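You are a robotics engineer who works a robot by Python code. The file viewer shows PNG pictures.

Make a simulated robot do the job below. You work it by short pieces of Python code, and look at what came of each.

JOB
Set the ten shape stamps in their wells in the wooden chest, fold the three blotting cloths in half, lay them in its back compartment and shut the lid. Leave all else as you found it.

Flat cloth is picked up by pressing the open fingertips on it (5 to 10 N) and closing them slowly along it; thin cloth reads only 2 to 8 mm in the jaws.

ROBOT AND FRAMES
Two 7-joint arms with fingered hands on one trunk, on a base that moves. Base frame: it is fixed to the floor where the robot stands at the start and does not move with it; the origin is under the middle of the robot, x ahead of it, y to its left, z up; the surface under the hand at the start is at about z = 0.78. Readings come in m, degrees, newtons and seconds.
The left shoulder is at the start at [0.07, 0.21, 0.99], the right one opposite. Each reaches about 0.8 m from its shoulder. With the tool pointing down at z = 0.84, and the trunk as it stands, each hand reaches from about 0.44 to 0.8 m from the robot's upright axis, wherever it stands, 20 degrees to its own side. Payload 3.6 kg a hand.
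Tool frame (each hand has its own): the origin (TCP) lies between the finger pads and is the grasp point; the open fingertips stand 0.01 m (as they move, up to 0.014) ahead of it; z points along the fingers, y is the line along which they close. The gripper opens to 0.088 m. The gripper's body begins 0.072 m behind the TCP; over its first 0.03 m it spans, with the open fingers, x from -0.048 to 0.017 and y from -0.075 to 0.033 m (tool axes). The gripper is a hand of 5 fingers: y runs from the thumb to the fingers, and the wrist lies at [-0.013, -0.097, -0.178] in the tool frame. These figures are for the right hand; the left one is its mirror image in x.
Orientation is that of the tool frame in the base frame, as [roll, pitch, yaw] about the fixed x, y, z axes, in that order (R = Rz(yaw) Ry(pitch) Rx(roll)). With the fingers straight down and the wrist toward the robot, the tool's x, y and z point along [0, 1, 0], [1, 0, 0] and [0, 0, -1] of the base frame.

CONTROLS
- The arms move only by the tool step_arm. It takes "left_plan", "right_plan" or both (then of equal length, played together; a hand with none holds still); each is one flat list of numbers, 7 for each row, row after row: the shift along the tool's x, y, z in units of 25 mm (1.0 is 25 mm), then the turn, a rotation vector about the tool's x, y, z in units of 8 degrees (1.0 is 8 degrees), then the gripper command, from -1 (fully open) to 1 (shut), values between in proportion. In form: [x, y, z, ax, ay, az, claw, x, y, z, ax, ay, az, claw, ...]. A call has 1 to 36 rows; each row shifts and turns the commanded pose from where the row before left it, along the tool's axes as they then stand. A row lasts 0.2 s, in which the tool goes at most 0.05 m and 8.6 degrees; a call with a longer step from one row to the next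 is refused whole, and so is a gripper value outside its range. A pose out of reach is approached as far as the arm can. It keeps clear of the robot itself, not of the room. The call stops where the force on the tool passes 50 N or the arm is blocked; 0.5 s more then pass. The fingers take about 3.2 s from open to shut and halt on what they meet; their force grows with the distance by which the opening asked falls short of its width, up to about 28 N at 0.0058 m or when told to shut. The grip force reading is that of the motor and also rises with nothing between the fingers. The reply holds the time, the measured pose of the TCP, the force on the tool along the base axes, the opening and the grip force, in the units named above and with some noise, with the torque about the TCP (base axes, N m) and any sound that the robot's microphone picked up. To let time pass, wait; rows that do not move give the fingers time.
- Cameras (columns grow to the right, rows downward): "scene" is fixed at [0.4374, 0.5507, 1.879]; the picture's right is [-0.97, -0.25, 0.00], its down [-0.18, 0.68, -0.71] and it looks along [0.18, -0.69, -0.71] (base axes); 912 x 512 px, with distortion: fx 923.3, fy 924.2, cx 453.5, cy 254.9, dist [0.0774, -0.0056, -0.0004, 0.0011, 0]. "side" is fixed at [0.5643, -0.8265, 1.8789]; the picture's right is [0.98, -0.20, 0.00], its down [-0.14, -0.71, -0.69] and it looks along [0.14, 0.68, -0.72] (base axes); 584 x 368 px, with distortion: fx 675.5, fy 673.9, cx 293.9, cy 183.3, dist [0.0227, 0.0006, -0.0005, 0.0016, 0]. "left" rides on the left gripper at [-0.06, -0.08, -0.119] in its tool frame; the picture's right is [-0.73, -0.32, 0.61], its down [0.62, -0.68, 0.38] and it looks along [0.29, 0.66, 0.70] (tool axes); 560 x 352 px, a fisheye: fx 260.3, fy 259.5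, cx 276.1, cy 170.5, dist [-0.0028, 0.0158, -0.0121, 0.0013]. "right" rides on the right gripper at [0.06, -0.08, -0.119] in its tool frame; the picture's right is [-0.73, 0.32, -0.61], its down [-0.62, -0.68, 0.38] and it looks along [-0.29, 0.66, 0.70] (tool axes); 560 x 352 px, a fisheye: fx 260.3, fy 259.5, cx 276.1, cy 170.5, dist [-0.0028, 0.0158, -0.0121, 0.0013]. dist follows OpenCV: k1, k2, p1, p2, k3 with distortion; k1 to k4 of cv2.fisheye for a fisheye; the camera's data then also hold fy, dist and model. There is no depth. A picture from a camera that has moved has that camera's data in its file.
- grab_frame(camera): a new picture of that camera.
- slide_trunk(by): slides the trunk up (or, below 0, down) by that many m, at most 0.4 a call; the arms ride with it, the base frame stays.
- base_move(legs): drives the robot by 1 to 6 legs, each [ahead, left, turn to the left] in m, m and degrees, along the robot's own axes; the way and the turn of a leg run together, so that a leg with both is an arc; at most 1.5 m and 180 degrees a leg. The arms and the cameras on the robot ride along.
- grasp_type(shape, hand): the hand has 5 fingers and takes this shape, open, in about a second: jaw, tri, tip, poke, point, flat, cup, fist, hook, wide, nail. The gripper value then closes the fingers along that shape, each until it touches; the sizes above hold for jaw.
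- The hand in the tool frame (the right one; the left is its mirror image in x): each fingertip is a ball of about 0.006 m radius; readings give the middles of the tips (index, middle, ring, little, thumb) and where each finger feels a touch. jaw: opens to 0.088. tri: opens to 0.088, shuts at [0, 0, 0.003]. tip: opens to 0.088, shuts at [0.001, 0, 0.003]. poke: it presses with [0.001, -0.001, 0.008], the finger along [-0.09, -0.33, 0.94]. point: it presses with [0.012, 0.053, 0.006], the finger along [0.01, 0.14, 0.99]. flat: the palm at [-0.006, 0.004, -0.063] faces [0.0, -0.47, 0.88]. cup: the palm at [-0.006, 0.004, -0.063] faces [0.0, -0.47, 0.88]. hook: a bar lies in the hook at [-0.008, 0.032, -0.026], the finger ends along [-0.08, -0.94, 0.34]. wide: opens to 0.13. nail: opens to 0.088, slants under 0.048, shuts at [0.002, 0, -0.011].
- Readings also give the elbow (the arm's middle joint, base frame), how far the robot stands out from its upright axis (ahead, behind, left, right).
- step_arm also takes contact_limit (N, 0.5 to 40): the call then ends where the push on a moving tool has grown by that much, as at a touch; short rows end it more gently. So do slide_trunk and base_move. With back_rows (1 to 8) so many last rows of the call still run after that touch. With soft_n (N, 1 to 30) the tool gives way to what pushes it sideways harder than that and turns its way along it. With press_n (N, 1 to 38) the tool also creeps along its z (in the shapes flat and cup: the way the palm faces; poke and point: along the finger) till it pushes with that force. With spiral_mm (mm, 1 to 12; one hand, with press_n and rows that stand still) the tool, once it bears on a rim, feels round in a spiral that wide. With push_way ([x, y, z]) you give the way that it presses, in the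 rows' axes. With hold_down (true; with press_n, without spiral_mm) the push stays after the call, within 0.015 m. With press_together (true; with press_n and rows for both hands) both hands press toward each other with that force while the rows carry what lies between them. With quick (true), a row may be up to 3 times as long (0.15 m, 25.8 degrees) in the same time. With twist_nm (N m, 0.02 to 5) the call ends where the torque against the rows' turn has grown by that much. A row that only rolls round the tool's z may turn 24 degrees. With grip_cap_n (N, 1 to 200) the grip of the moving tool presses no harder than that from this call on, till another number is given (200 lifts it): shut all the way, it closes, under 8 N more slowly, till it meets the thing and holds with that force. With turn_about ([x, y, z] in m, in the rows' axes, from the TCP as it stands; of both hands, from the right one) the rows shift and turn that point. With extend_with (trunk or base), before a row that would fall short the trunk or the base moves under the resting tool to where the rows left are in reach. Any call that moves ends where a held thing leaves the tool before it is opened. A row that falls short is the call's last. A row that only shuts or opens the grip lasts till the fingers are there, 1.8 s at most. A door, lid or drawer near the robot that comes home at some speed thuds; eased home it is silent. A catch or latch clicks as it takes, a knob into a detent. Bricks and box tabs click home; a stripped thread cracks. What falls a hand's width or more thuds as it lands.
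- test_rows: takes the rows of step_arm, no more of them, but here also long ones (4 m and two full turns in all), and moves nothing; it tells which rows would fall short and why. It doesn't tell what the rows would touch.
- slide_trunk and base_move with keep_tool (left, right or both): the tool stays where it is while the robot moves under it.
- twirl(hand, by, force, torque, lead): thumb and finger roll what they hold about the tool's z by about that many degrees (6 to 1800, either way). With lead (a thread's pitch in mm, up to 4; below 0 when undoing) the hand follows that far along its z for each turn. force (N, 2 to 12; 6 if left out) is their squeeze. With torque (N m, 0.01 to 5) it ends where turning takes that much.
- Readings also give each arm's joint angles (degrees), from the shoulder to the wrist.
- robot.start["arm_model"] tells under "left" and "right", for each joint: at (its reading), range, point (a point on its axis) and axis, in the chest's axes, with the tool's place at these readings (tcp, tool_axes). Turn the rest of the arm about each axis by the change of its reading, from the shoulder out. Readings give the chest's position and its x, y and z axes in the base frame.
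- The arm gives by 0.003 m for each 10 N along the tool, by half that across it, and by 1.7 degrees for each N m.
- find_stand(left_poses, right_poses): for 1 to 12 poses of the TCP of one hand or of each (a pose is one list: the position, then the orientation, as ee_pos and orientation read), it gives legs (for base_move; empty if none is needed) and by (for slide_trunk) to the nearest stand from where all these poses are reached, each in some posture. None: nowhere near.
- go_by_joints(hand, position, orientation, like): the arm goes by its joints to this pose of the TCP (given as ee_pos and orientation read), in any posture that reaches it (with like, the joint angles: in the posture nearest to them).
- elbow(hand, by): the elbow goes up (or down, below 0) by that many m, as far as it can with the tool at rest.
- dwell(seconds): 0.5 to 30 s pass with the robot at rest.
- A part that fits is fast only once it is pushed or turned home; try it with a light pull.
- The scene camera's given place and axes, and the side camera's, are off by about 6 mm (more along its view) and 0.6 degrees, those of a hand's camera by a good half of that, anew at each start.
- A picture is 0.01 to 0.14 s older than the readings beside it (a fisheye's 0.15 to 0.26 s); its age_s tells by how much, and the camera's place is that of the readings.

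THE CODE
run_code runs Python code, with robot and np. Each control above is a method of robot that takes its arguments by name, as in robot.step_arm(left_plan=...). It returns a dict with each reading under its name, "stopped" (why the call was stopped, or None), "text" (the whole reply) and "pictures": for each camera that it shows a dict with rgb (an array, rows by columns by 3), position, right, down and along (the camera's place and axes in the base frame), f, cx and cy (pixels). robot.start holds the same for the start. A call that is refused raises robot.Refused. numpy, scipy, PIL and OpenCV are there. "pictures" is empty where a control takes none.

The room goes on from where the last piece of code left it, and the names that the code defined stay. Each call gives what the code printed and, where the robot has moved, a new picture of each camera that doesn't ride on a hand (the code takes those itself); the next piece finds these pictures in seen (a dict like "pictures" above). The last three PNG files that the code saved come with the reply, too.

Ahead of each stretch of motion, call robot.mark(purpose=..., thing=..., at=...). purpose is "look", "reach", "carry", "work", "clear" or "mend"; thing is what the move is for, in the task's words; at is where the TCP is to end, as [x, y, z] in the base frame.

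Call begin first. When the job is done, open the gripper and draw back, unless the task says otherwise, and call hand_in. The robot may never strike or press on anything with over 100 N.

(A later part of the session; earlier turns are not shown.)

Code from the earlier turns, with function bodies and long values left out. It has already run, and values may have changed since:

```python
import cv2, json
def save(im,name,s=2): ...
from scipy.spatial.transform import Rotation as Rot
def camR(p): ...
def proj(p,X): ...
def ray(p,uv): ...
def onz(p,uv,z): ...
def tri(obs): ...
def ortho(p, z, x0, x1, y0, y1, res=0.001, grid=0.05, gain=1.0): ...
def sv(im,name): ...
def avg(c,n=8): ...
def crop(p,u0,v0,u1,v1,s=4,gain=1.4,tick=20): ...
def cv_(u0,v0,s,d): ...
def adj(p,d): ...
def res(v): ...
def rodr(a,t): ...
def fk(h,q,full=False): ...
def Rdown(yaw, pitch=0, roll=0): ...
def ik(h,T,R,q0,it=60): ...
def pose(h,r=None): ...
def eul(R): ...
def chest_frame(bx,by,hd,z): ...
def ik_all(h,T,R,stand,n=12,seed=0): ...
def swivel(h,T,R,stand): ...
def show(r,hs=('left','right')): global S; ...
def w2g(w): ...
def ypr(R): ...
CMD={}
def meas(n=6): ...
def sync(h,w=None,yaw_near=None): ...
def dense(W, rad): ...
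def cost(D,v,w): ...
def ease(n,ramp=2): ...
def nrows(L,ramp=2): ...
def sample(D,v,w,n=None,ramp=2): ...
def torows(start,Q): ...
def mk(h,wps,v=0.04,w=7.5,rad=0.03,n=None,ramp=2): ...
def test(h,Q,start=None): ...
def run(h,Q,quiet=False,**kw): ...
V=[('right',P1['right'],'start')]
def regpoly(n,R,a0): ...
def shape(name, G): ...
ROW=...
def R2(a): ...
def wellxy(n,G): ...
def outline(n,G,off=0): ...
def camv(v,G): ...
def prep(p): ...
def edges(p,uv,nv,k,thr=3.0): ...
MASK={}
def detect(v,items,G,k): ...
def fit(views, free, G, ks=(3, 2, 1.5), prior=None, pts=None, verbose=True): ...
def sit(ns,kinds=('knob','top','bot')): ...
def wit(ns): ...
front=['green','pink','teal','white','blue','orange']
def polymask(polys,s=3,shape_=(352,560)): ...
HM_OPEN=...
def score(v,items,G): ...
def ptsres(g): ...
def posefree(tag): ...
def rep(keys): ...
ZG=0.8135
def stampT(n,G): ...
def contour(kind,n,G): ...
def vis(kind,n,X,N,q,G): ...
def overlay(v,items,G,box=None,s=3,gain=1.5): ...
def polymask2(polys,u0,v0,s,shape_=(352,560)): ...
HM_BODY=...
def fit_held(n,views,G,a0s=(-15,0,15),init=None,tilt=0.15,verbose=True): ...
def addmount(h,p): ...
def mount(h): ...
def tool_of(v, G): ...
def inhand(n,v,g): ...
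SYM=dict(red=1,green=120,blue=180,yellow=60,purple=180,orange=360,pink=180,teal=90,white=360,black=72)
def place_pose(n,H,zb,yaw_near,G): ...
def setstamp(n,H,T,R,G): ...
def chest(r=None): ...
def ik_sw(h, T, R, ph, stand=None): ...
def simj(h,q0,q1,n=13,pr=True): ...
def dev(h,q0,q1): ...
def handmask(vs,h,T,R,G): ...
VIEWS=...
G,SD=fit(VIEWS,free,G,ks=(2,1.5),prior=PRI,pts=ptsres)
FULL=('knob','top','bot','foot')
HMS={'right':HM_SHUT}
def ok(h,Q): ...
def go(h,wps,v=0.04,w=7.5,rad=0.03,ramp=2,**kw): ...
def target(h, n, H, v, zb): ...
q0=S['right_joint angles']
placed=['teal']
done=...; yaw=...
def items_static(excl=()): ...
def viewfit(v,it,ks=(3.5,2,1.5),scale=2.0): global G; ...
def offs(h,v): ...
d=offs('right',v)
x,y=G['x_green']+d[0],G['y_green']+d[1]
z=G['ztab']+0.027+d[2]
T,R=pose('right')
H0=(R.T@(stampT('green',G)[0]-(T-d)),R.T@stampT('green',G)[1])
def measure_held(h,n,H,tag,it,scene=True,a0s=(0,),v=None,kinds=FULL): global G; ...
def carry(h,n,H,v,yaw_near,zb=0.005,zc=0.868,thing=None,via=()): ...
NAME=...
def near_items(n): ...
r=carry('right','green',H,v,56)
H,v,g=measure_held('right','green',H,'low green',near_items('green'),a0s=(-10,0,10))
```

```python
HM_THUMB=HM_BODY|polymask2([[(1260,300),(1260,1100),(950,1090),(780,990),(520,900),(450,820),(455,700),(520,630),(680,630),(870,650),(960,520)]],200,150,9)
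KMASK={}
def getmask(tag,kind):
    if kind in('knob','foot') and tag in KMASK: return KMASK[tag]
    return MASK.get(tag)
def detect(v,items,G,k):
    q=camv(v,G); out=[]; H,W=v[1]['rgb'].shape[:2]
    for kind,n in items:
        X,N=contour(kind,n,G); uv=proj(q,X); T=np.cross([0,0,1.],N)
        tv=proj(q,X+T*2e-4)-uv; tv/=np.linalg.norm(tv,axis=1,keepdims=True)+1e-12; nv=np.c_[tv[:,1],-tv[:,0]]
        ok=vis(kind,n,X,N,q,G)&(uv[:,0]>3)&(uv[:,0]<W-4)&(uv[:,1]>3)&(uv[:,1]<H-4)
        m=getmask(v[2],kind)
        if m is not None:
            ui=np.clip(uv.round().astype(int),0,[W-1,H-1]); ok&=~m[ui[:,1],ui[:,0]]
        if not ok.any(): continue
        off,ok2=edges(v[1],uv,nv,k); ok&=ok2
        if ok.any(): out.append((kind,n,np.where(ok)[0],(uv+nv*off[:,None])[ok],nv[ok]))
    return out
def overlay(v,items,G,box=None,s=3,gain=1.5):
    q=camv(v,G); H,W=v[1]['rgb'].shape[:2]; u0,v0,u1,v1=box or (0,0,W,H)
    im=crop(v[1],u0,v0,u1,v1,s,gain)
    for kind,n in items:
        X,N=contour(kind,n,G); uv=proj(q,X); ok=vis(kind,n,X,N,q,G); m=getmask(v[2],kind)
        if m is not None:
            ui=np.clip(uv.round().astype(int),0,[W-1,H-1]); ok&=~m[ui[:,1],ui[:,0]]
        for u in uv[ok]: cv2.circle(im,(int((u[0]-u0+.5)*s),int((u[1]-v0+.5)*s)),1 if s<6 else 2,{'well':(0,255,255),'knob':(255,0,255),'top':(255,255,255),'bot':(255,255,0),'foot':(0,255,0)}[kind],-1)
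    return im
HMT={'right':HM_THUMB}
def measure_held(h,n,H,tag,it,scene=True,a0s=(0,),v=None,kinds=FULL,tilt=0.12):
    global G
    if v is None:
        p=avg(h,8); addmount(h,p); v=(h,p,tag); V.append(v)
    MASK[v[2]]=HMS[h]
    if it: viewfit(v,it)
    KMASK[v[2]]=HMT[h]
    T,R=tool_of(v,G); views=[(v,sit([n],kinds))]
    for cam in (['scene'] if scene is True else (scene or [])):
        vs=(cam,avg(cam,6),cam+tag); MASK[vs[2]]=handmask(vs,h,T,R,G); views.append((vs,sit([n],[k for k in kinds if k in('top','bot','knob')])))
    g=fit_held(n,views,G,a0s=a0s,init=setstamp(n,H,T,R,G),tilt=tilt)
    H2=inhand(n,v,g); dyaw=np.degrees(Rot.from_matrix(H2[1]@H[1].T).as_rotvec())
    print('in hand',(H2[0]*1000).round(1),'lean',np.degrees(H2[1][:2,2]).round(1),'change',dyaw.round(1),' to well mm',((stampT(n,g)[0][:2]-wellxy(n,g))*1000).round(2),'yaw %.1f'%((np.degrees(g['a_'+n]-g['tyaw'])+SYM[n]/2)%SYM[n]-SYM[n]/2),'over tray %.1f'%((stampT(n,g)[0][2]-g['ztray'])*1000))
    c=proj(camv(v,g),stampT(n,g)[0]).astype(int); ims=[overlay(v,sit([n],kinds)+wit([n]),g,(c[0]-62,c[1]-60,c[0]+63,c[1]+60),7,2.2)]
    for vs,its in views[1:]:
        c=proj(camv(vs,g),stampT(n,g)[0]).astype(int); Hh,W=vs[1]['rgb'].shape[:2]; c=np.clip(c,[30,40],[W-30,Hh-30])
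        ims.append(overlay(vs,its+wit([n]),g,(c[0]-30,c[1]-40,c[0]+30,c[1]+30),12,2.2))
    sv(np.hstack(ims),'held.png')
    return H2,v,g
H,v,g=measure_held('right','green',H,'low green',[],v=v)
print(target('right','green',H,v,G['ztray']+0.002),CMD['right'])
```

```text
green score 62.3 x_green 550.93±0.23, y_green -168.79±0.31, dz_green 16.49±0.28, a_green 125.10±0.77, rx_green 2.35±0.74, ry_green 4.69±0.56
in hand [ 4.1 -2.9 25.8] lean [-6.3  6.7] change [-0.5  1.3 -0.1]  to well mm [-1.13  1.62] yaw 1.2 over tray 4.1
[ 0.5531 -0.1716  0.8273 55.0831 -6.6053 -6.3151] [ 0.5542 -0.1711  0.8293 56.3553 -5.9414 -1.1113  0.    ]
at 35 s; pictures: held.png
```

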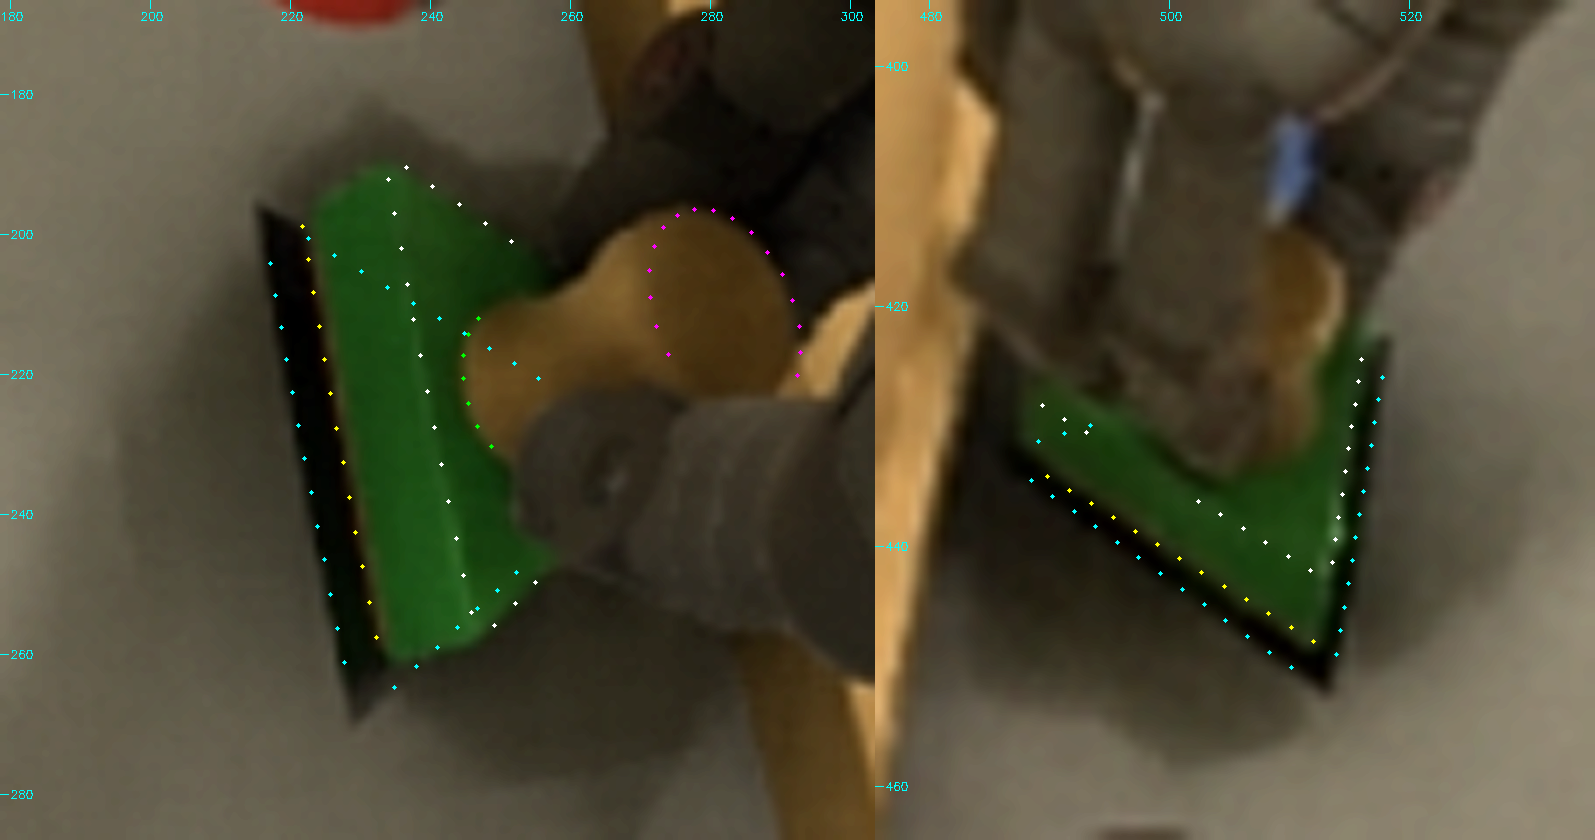

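```python
def target(h,n,H,v,zb,lev=0.6):
    T,R=tool_of(v,G); t=T+R@H[0]; Rs=R@H[1]
    ax=np.cross([0,0,1.],Rs[:,2]); s=np.linalg.norm(ax); rv=ax/(s+1e-12)*np.arcsin(s)
    Rz=Rot.from_rotvec(rv).as_matrix().T@Rs; a=np.degrees(np.arctan2(Rz[1,0],Rz[0,0])-G['tyaw'])
    da=-((a+SYM[n]/2)%SYM[n]-SYM[n]/2) if n!='red' else 0
    dR=Rot.from_euler('z',da,degrees=True).as_matrix()@Rot.from_rotvec(-lev*rv).as_matrix()
    T2=np.r_[wellxy(n,G),zb]-dR@(t-T)
    an=ypr(dR@Rdown(*CMD[h][3:6])); an[0]+=360*np.round((CMD[h][3]-an[0])/360)
    return np.r_[CMD[h][:3]+T2-T,an]
def insert(h,n,H,v,cl=5,z0=0.0025):
    t1=np.r_[target(h,n,H,v,G['ztray']+z0),0]; c=CMD[h]
    k=int(np.ceil(max(np.abs(t1[3:6]-c[3:6]).max()/3,np.linalg.norm(t1[:3]-c[:3])/0.004,1)))
    Q=[c+(t1-c)*(i+1)/k for i in range(k)]
    for z in (0.0,-0.003,-0.006,-0.0078): Q.append(t1+[0,0,z-z0,0,0,0,0])
    Q=np.array(Q)
    if not ok(h,Q): raise RuntimeError
    r=run(h,Q,contact_limit=cl)
    if r['stopped']: sync(h,0.0)
    return r
r=insert('right','green',H,v)
H,v,g=measure_held('right','green',H,'in green',near_items('green'),kinds=('knob','top','foot'))
```

```text
right t 36.5 [ 0.5542 -0.1717  0.8185] yaw 55.6 z-axis [ 0.124  0.047 -0.991] F [0.5, 0.1, 3.2] w 0.0081 ff 5.1 q [54.6, 49.5, -76.6, 89.4, 80.4, -33.5, -24.9] elb [0.2539, -0.425, 1.069]
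  err mm [0.2 0.5 1. ] deg [-0.06 -0.04  0.  ] rows 6
   ["right joints allow a turn about the tool's z of: [0.0, -90.0]"]
view corr [-0.33, -0.44, -0.49, -0.01, -0.02, -0.01] sd [0.21, 0.21, 0.17]
green score 43.9 x_green 550.66±0.40, y_green -171.40±0.46, dz_green 6.23±0.31, a_green 121.87±1.10, rx_green -0.62±0.94, ry_green 3.04±0.87
in hand [ 4.5 -4.3 25.2] lean [-6.4  8.5] change [ 2.1 -0.2  2. ]  to well mm [-1.4  -0.99] yaw -2.0 over tray -6.1
at 37 s; pictures: scene, side, held.png
```

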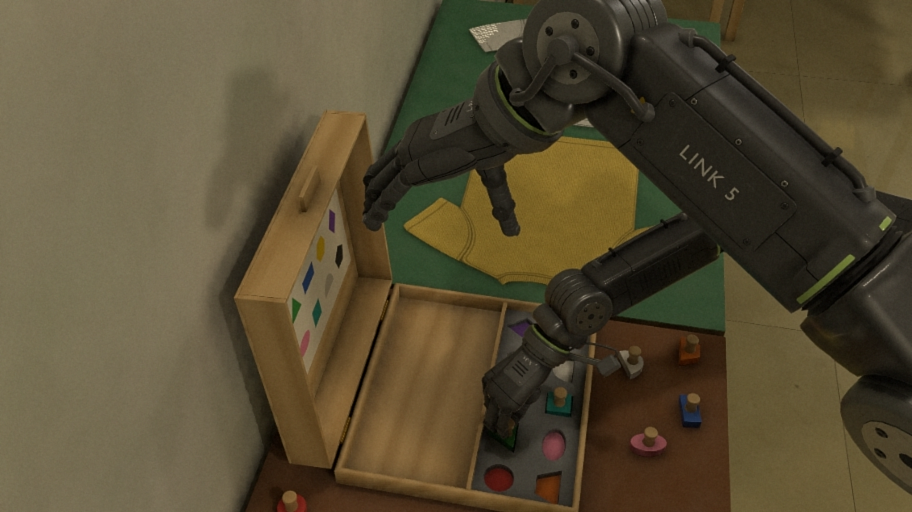

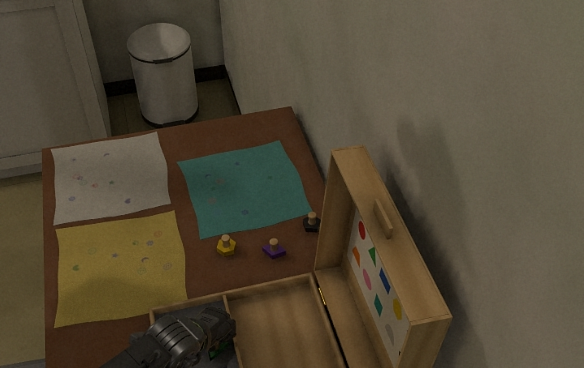

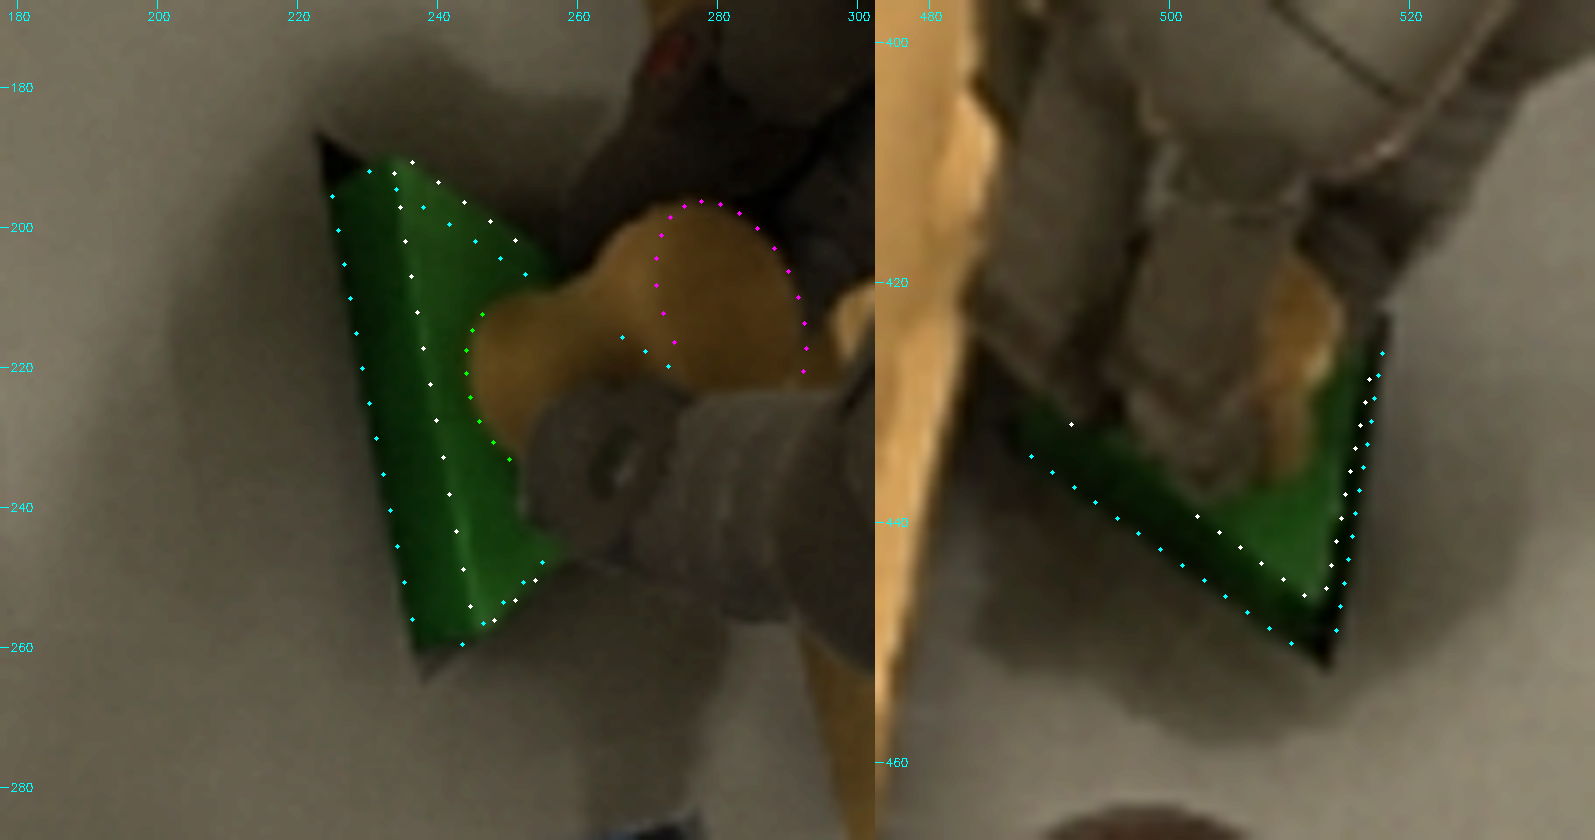

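```python
def setplaced(n):
    w=wellxy(n,G); G.update({'x_'+n:w[0],'y_'+n:w[1],'a_'+n:G['tyaw'],'dz_'+n:G['ztray']-0.007-G['ztab'],'rx_'+n:0,'ry_'+n:0})
    if n not in placed: placed.append(n)
def release(h,n):
    c=CMD[h].copy()
    robot.mark(purpose='clear',thing=NAME[n],at=[float(c[0]),float(c[1]),0.865])
    run(h,np.array([np.r_[c[:6],0.026]])); setplaced(n)
OFF={'right':np.array([-0.001,0.0003,0.0003]),'left':np.zeros(3)}
def pick_path(h,n,yaw,zc=0.872,via=(),up=True):
    c=CMD[h]; e=np.array([G['x_'+n],G['y_'+n],G['ztab']+0.027])+OFF[h]; a=np.array([yaw,0,0.])
    W=([np.r_[c[:2],zc,c[3:6]*0.92+a*0.08,0.030]] if up else [])+list(via)+[np.r_[e[:2],zc,a*0.97+c[3:6]*0.03,0.036],np.r_[e,a,0.032]]
    return W,e
def pick(h,n,yaw,**kw):
    W,e=pick_path(h,n,yaw,**kw)
    robot.mark(purpose='reach',thing=NAME[n],at=[float(x) for x in e])
    go(h,W,v=0.035,w=7.5,rad=0.022)
    p=avg(h,4); addmount(h,p); v=(h,p,'pre '+n); V.append(v); MASK[v[2]]=HMO[h]
    viewfit(v,near_items(n)+sit([n]))
    T,R=tool_of(v,G); H0=(R.T@(stampT(n,G)[0]-T),R.T@stampT(n,G)[1]); print('knob in tool',(H0[0]*1000).round(1))
    sv(overlay(v,near_items(n)+sit([n]),G,None,2,2),'pre.png')
    return H0,v
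HMO={'right':HM_OPEN|MASK['pre teal']}
def close(h,n,H0,scene=True):
    r=run(h,np.array([np.r_[CMD[h][:6],0.0]]),grip_cap_n=5); print(r[h+'_fingertips'],r.get(h+'_touch'))
    Hi=(H0[0]*0+[0.002*(1 if h=='right' else -1),-0.003,0.0255],Rot.from_euler('x',5,degrees=True).as_matrix()@H0[1])
    return measure_held(h,n,Hi,'grip '+n,near_items(n),a0s=(-12,0,12),scene=scene)
release('right','green')
H0,v=pick('right','blue',45)
if np.hypot(*H0[0][:2])<0.002: H,v,g=close('right','blue',H0)
```

```text
right t 38.1 [ 0.5546 -0.1721  0.8169] yaw 55.6 z-axis [ 0.123  0.046 -0.991] F [-0.2, 0.0, 0.5] w 0.0267 ff 0.1 q [54.5, 49.4, -76.7, 89.1, 80.5, -33.4, -25.2] elb [0.254, -0.425, 1.068]
  err mm [ 0.6  0.1 -0.6] deg [-0.14  0.02 -0.  ] rows 1
   ["right joints allow a turn about the tool's z of: [0.0, -90.0]"]
right t 41.2 [ 0.3114 -0.2813  0.8138] yaw 45.1 z-axis [-0.002 -0.002 -1.   ] F [-0.6, 0.9, -0.1] w 0.0319 ff 0.0 q [39.1, 91.1, -86.8, 130.1, 45.3, -18.4, 13.6] elb [0.086, -0.518, 1.174]
  err mm [-0.3  0.5 -0.1] deg [-0.14  0.14  0.1 ] rows 13
   ["right joints allow a turn about the tool's z of: [0.0, 0.0]"]
view corr [0.79, -0.15, -0.18, 0.06, -0.06, -0.02] sd [0.2, 0.18, 0.23]
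knob in tool [-0.8  0.3 28. ]
right t 43.1 [ 0.3116 -0.2813  0.8138] yaw 45.1 z-axis [-0.002 -0.002 -1.   ] F [-0.6, 0.8, 0.0] w 0.0059 ff 5.2 q [39.2, 91.1, -86.8, 130.1, 45.3, -18.5, 13.7] elb [0.086, -0.518, 1.174]
  err mm [-0.1  0.5 -0.1] deg [-0.14  0.14  0.1 ] rows 1
   ["right joints allow a turn about the tool's z of: [0.0, 0.0]"]
[[0.0073, 0.005, 0.0042], [-0.0072, 0.0081, 0.0033], [-0.0217, -0.0059, -0.0497], [-0.0302, -0.0077, -0.0552], [-0.0002, -0.0132, 0.0019]] [[0.0045, 0.0031, -0.0001], [-0.0059, 0.0051, 0.0033], None, None, [-0.0003, -0.0091, 0.0013]]
view corr [-0.1, 0.24, 0.18, 0.08, -0.06, 0.02] sd [0.24, 0.22, 0.25]
blue score 72.8 x_blue 308.13±0.25, y_blue -284.26±0.19, dz_blue 1.29±0.30, a_blue 8.04±0.56, rx_blue -1.13±0.53, ry_blue 8.17±0.72
in hand [ 0.9 -4.2 25.7] lean [-5.1  6.3] change [1.7 4.6 4.4]  to well mm [-248.29  -48.36] yaw 4.2 over tray -11.1
at 43 s; pictures: scene, side, pre.png, held.png
```

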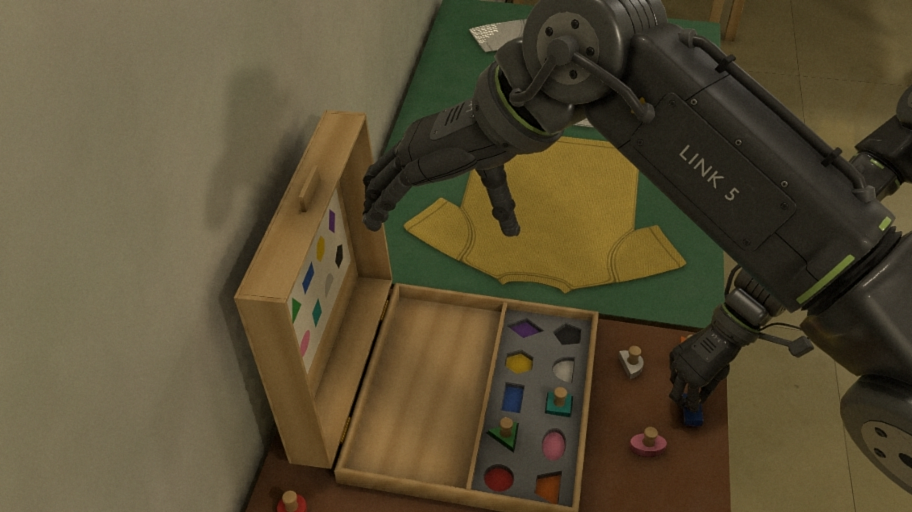

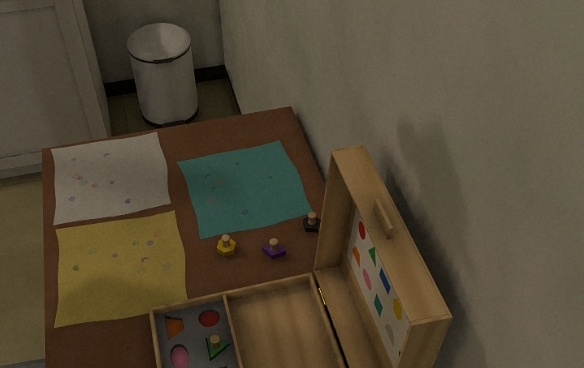

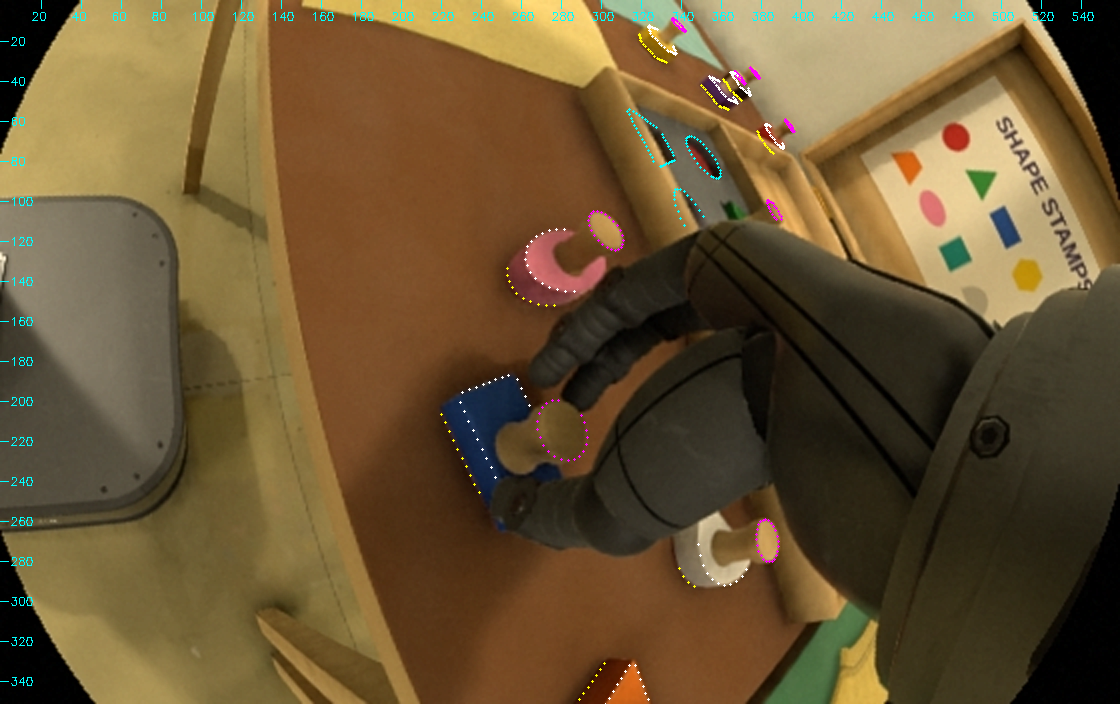

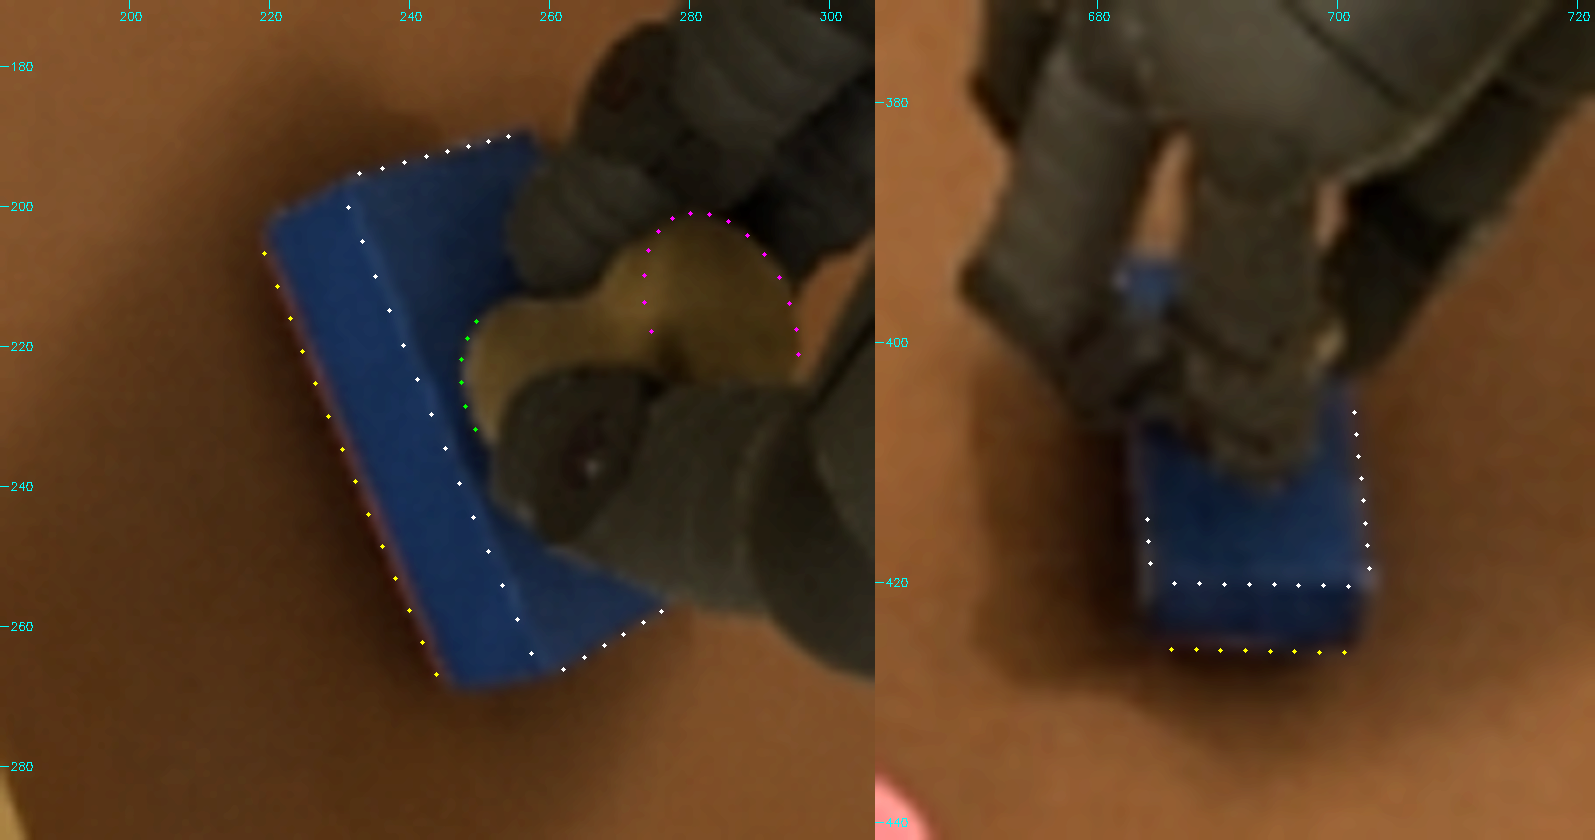

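```python
vb=V[-2]; qb=camv(vb,G); print(vb[2],qb['position'])
for nm,uv,z in [('leg left',(96,96),0),('leg right',(131,304),0),('leg green',(137,329),0)]+[('base',uv,zz) for zz in (0.15,0.2,0.25) for uv in [(30,99),(66,99),(88,130),(91,180),(89,222),(56,251),(10,256)]]:
    print(nm,onz(qb,uv,z))
r=carry('right','blue',H,v,41); print(r['right_fingertips'],r.get('right_touch'))
H,v,g=measure_held('right','blue',H,'low blue',near_items('blue'),a0s=(-8,0,8))
```

```text
pre blue [ 0.2151 -0.296   0.9317]
leg left [0.2515 0.4188 0.    ]
leg right [ 0.2985 -0.3892  0.    ]
leg green [ 0.2928 -0.4768  0.    ]
base [-0.0005  0.2884  0.15  ]
base [0.1357 0.2879 0.15  ]
base [0.2228 0.1662 0.15  ]
base [ 0.2298 -0.0041  0.15  ]
base [ 0.2117 -0.1291  0.15  ]
base [ 0.1009 -0.2003  0.15  ]
base [-0.0465 -0.2035  0.15  ]
base [0.0133 0.251  0.2   ]
base [0.1408 0.2506 0.2   ]
base [0.2223 0.1367 0.2   ]
base [ 0.2289 -0.0228  0.2   ]
base [ 0.2119 -0.1398  0.2   ]
base [ 0.1082 -0.2064  0.2   ]
base [-0.0297 -0.2095  0.2   ]
base [0.027  0.2136 0.25  ]
base [0.1458 0.2132 0.25  ]
base [0.2218 0.1071 0.25  ]
base [ 0.2279 -0.0415  0.25  ]
base [ 0.2122 -0.1505  0.25  ]
base [ 0.1155 -0.2126  0.25  ]
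base [-0.013  -0.2154  0.25  ]
to [ 0.5564 -0.2339  0.8301 40.574  -6.3747 -5.0679]
right t 46.3 [ 0.5567 -0.2339  0.8293] yaw 41.3 z-axis [ 0.138  0.005 -0.99 ] F [-0.2, -0.1, 0.4] w 0.0054 ff 5.0 q [55.0, 57.5, -77.5, 94.2, 67.3, -30.7, -3.6] elb [0.228, -0.454, 1.087]
  err mm [ 0.3  0.  -0.8] deg [-0.06  0.18  0.21] rows 13
   ["right joints allow a turn about the tool's z of: [70.0, 0.0]"]
[[0.0071, 0.0033, 0.0031], [-0.0072, 0.0081, 0.0033], [-0.0209, -0.0051, -0.0529], [-0.031, -0.0052, -0.0576], [-0.0002, -0.0132, 0.0019]] [[0.0039, 0.0033, 0.0], [-0.0061, 0.0045, 0.0037], None, None, [-0.0011, -0.0093, 0.001]]
view corr [-0.05, 0.25, -1.43, 0.07, 0.06, -0.11] sd [0.17, 0.17, 0.15]
blue score 71.5 x_blue 556.34±0.32, y_blue -237.04±0.21, dz_blue 15.20±0.31, a_blue 5.43±0.61, rx_blue 0.18±0.56, ry_blue 0.35±0.86
in hand [-0.3 -3.9 27.9] lean [-5.2  6.2] change [-0.2  0.3 -1.4]  to well mm [-0.07 -1.14] yaw 1.6 over tray 2.8
at 46 s; pictures: scene, side, held.png
```

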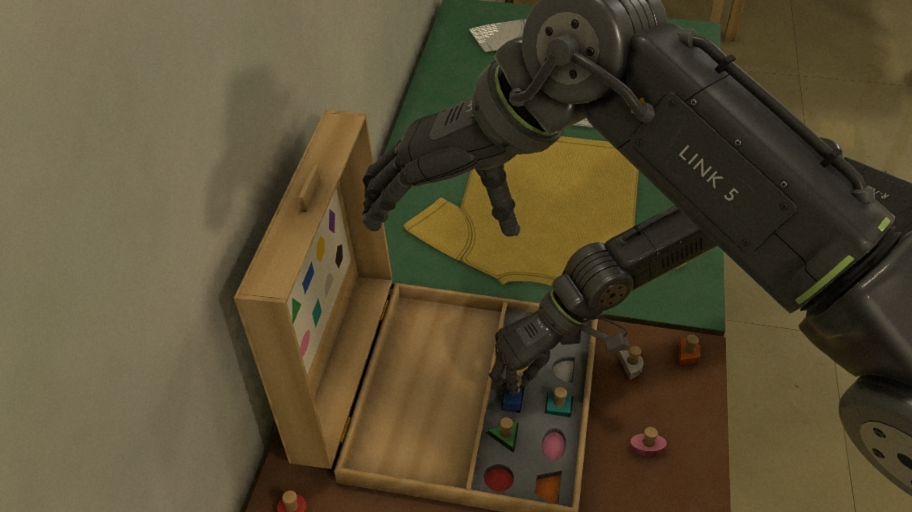

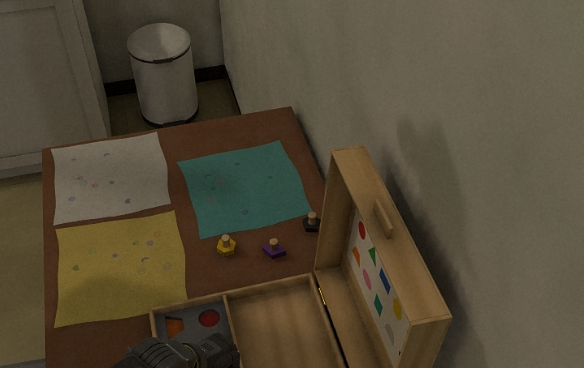

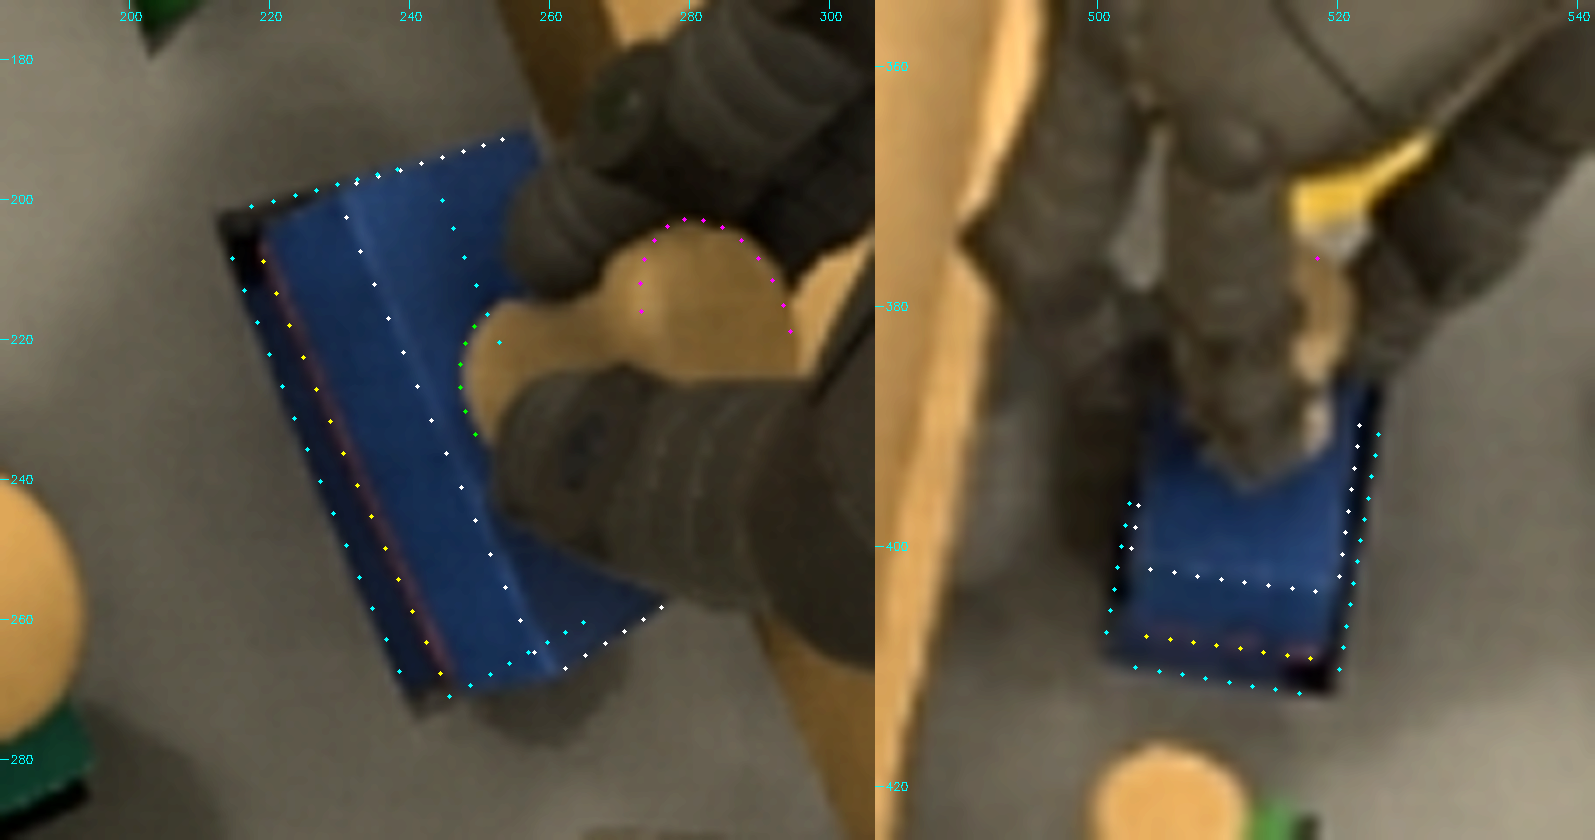

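```python
r=insert('right','blue',H,v,z0=0.002)
H,v,g=measure_held('right','blue',H,'in blue',near_items('blue'),kinds=('knob','top','foot'))
```

```text
right t 47.7 [ 0.5568 -0.2325  0.8192] yaw 39.6 z-axis [ 0.145  0.001 -0.989] F [-0.3, 0.4, 0.7] w 0.0054 ff 5.2 q [53.2, 56.7, -77.0, 93.9, 62.3, -29.9, 1.1] elb [0.228, -0.451, 1.08]
  err mm [ 0.3  0.2 -0.2] deg [0.09 0.03 0.01] rows 5
   ["right joints allow a turn about the tool's z of: [70.0, 0.0]"]
view corr [0.09, -0.5, -1.25, 0.1, -0.1, -0.02] sd [0.18, 0.17, 0.15]
blue score 52.8 x_blue 557.74±0.45, y_blue -235.11±0.22, dz_blue 6.82±0.41, a_blue 4.06±0.73, rx_blue 0.72±0.61, ry_blue -3.67±1.31
in hand [-0.5 -3.3 26.8] lean [-3.5  3.2] change [-3.1 -1.7 -0.3]  to well mm [1.33 0.79] yaw 0.2 over tray -5.5
at 48 s; pictures: scene, side, held.png
```

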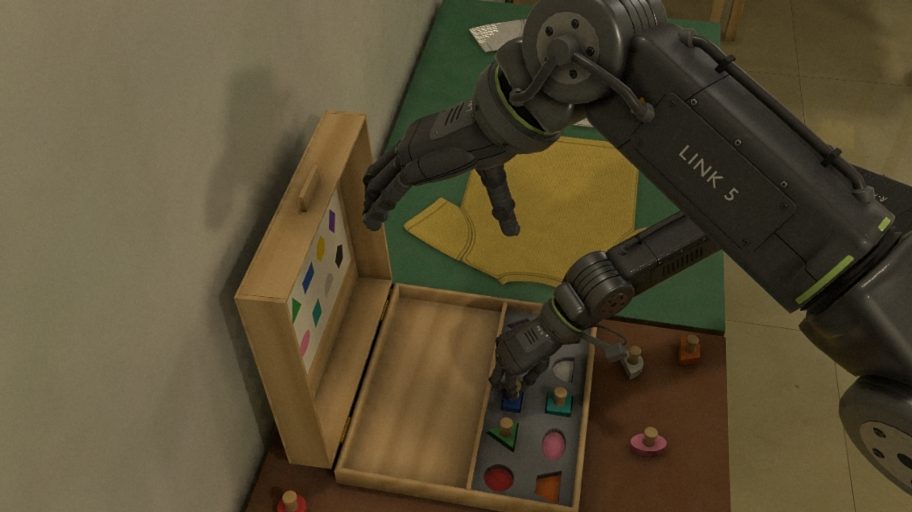

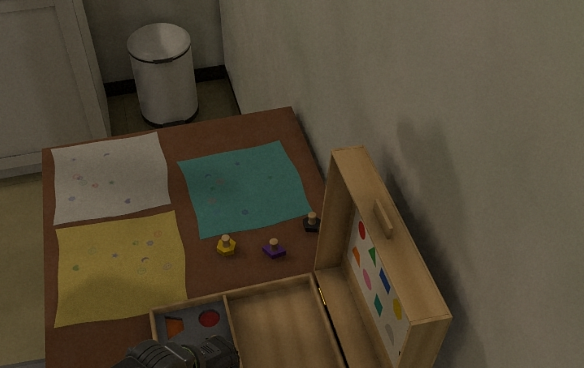

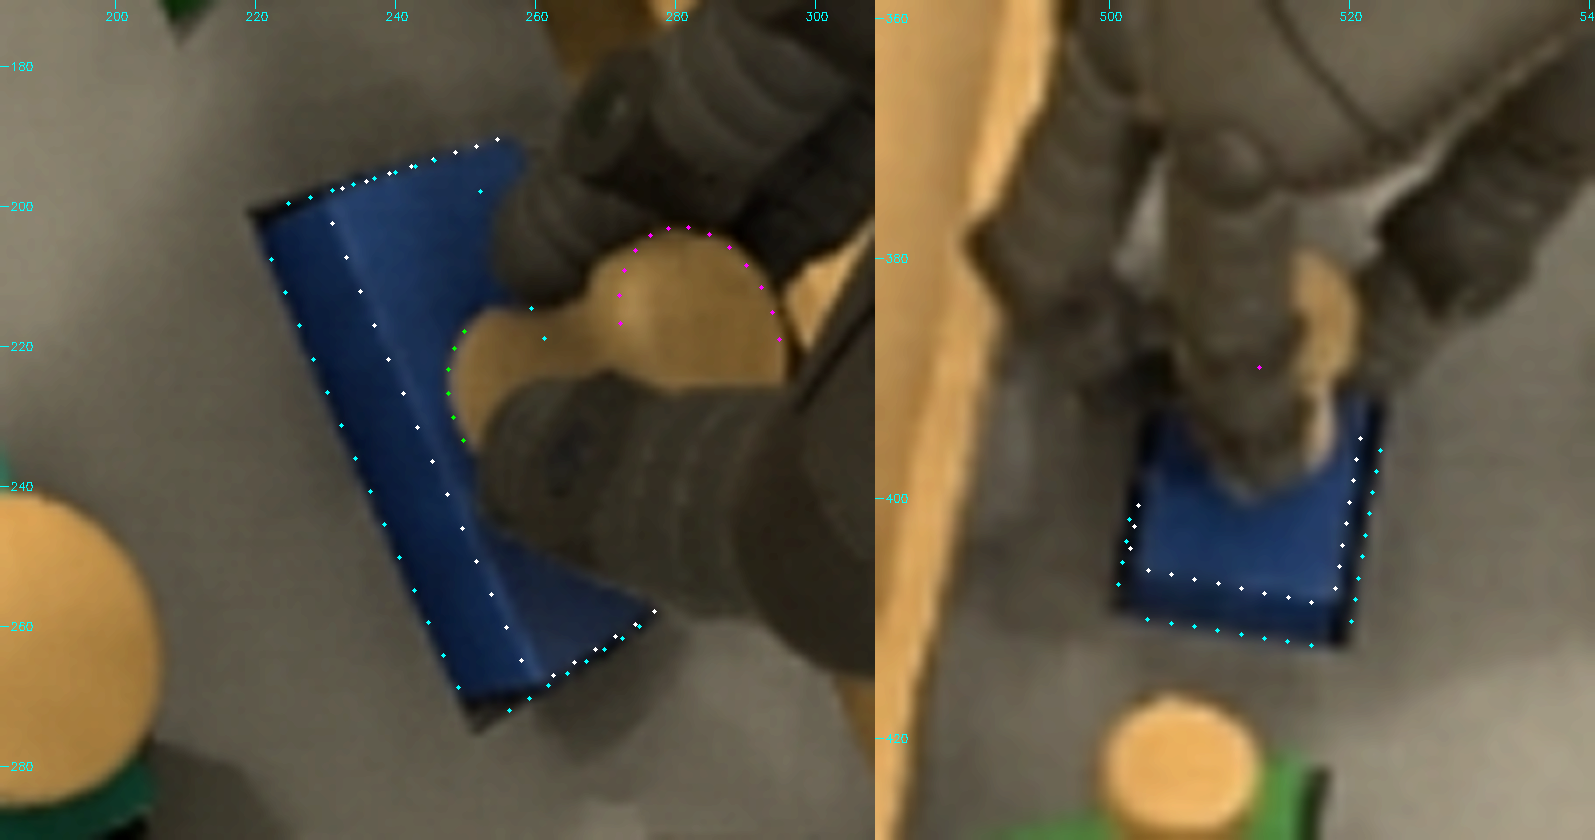

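```python
def test_job(h,n,yaw,rot,tilt=(-6,-4),start=None,**kw):
    W,e=pick_path(h,n,yaw,**kw); w=wellxy(n,G); a=np.array([yaw+rot,tilt[0],tilt[1]])
    Q1=mk(h,W,v=0.06,w=14,rad=0.022,ramp=0)
    s=W[-1]; W2=[s,np.r_[s[:2],0.868,s[3:6]*0.9+a*0.1,0],np.r_[w,0.868,a,0],np.r_[w,0.819,a,0]]
    Q2=sample(dense(W2,0.025),0.06,14,ramp=0)
    t=test(h,np.vstack([Q1,Q2])); return '%d+%d '%(len(Q1),len(Q2))+t.split('\n')[0][:230]
for yaw in (-10,0,10,20): print('pink',yaw,test_job('right','pink',yaw,83))
for yaw in (-60,-50,-40,-30,-20): print('white',yaw,test_job('right','white',yaw,158))
for yaw in (-70,-60,-50,-40): print('orange',yaw,test_job('right','orange',yaw,184))
for yaw in (130,140,150,160): print('orange',yaw,test_job('right','orange',yaw,-176))
```

```text
pink -10 8+10 every row is in reach
pink 0 8+10 every row is in reach
pink 10 8+10 every row is in reach
pink 20 8+10 every row is in reach
white -60 11+14 every row is in reach
white -50 11+14 every row is in reach
white -40 10+14 every row is in reach
white -30 9+14 every row is in reach
white -20 9+14 right hand would fall short: row 23 (row 23: joint 3, 5, 6 at its end (1 is at the shoulder); short by 0.032 m and 6.0 degrees; no clear posture reaches the last pose from here; it does with the base 0.1 m ahead and 0.0 to the lef
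orange -70 12+17 right hand would fall short: row 10, 11, 12, 13, 14, 15 (row 10: joint 3, 6 at its end (1 is at the shoulder); short by 0.01 m and 4.0 degrees; another posture of the arm reaches the last pose; with extend_with the robot looks for
orange -60 11+17 right hand would fall short: row 10, 11 (row 10: joint 3, 6 at its end (1 is at the shoulder); short by 0.022 m and 7.0 degrees; another posture of the arm reaches the last pose; with extend_with the robot looks for a place from w
orange -50 11+17 every row is in reach
orange -40 10+17 every row is in reach
orange 130 11+16 every row is in reach
orange 140 11+16 every row is in reach
orange 150 12+16 every row is in reach
orange 160 13+16 every row is in reach
at 48 s; pictures: scene, side
```

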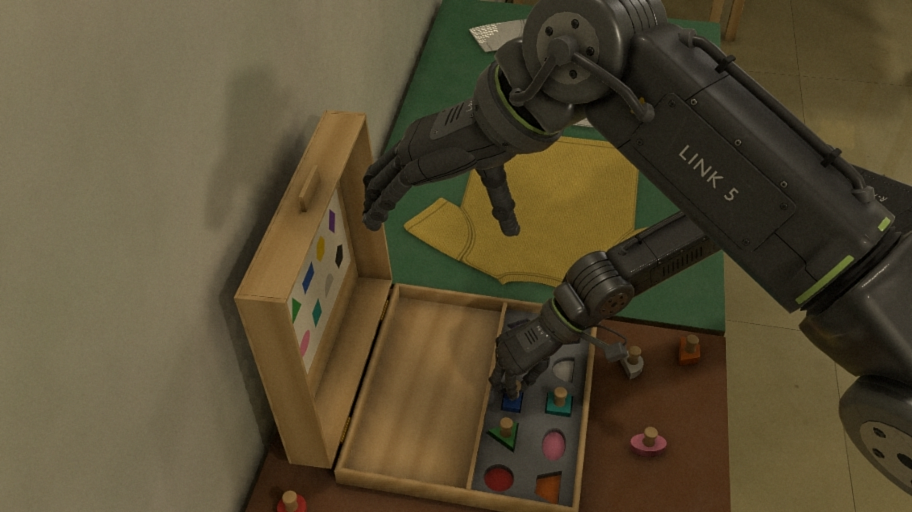

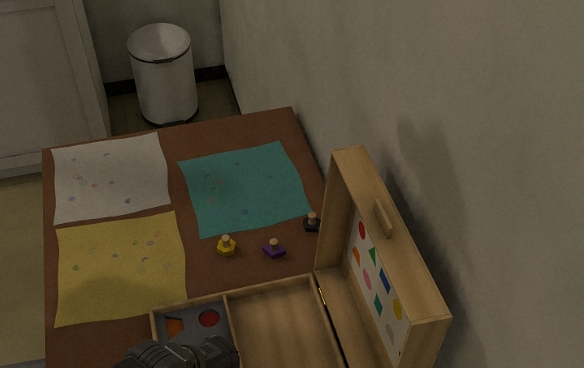

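```python
release('right','blue')
H0,v=pick('right','pink',5)
assert np.hypot(*H0[0][:2])<0.0025
H,v,g=close('right','pink',H0)
import shutil; shutil.copy('held.png','grip.png')
r=carry('right','pink',H,v,85); print(r['right_fingertips'],r.get('right_touch'))
H,v,g=measure_held('right','pink',H,'low pink',near_items('pink'),a0s=(-8,0,8))
```

```text
right t 49.3 [ 0.5567 -0.2325  0.819 ] yaw 39.6 z-axis [ 0.143  0.    -0.99 ] F [-0.4, 0.0, 0.8] w 0.0267 ff 0.0 q [53.2, 56.7, -77.0, 93.9, 62.3, -29.9, 1.1] elb [0.228, -0.451, 1.08]
  err mm [ 0.2  0.2 -0.4] deg [0.03 0.1  0.  ] rows 1
   ["right joints allow a turn about the tool's z of: [70.0, 0.0]"]
right t 52.1 [ 0.3621 -0.2098  0.8138] yaw 5.1 z-axis [-0.002 -0.    -1.   ] F [0.4, 0.4, 0.4] w 0.0311 ff 0.1 q [30.5, 68.3, -74.5, 136.0, 9.2, -65.0, 76.7] elb [0.147, -0.485, 1.075]
  err mm [-0.4  0.7 -0.1] deg [-0.01  0.1   0.1 ] rows 11
   ["right joints allow a turn about the tool's z of: [10.0, -270.0]"]
view corr [0.92, 0.35, -0.11, 0.14, -0.11, 0.04] sd [0.32, 0.34, 0.29]
knob in tool [ 0.   1.6 27.8]
right t 53.9 [ 0.3623 -0.2097  0.8138] yaw 5.1 z-axis [-0.003 -0.    -1.   ] F [0.4, 0.3, 0.1] w 0.0065 ff 4.9 q [30.5, 68.3, -74.5, 136.0, 9.3, -65.0, 76.7] elb [0.148, -0.485, 1.075]
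  err mm [-0.2  0.8 -0.1] deg [-0.02  0.2   0.1 ] rows 1
   ["right joints allow a turn about the tool's z of: [10.0, -270.0]"]
[[0.0075, 0.0085, 0.0028], [-0.0079, 0.0101, 0.0023], [-0.021, -0.0052, -0.0508], [-0.0293, -0.007, -0.0556], [0.0007, -0.01, 0.0031]] [[0.005, 0.0061, 0.0006], [-0.0054, 0.0067, 0.0027], None, None, [-0.0005, -0.0061, -0.0006]]
view corr [0.49, 0.47, 0.11, 0.16, -0.04, 0.06] sd [0.46, 0.52, 0.29]
pink score 64.4 x_pink 360.64±0.38, y_pink -210.11±0.23, dz_pink 0.68±0.36, a_pink -81.19±0.92, rx_pink 2.38±0.54, ry_pink 6.60±0.92
in hand [ 0.6 -1.2 26.5] lean [-3.   6.1] change [1.4 2.3 6. ]  to well mm [-125.86  -35.29] yaw -85.0 over tray -11.7
to [ 0.486  -0.1764  0.8305 89.8917 -6.0974 -3.0032]
right t 57.5 [ 0.4858 -0.1755  0.8303] yaw 90.2 z-axis [ 0.054  0.108 -0.993] F [-0.3, 0.3, 0.2] w 0.0062 ff 5.3 q [56.3, 52.7, -77.1, 89.7, 110.8, -52.2, -73.0] elb [0.247, -0.437, 1.08]
  err mm [-0.2  0.9 -0.2] deg [ 0.1  -0.1   0.01] rows 15
   ["right joints allow a turn about the tool's z of: [30.0, -120.0]"]
[[0.0075, 0.0085, 0.0028], [-0.0079, 0.0101, 0.0023], [-0.0212, -0.005, -0.0534], [-0.0309, -0.0048, -0.0577], [0.0007, -0.01, 0.0031]] [[0.005, 0.0054, 0.0015], [-0.0063, 0.0076, 0.0016], None, None, [-0.0005, -0.0058, -0.0003]]
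view corr [-0.82, -0.8, -0.14, -0.08, -0.18, -0.19] sd [0.34, 0.45, 0.33]
pink score 50.5 x_pink 485.41±0.23, y_pink -172.91±0.34, dz_pink 17.49±0.28, a_pink 4.68±1.00, rx_pink 2.93±0.85, ry_pink -0.70±0.54
in hand [ 0.9 -0.6 26.4] lean [-2.4  3.5] change [-2.7 -0.5 -0.9]  to well mm [-1.09  1.92] yaw 0.8 over tray 5.1
at 58 s; pictures: scene, side, pre.png, grip.png, held.png
```

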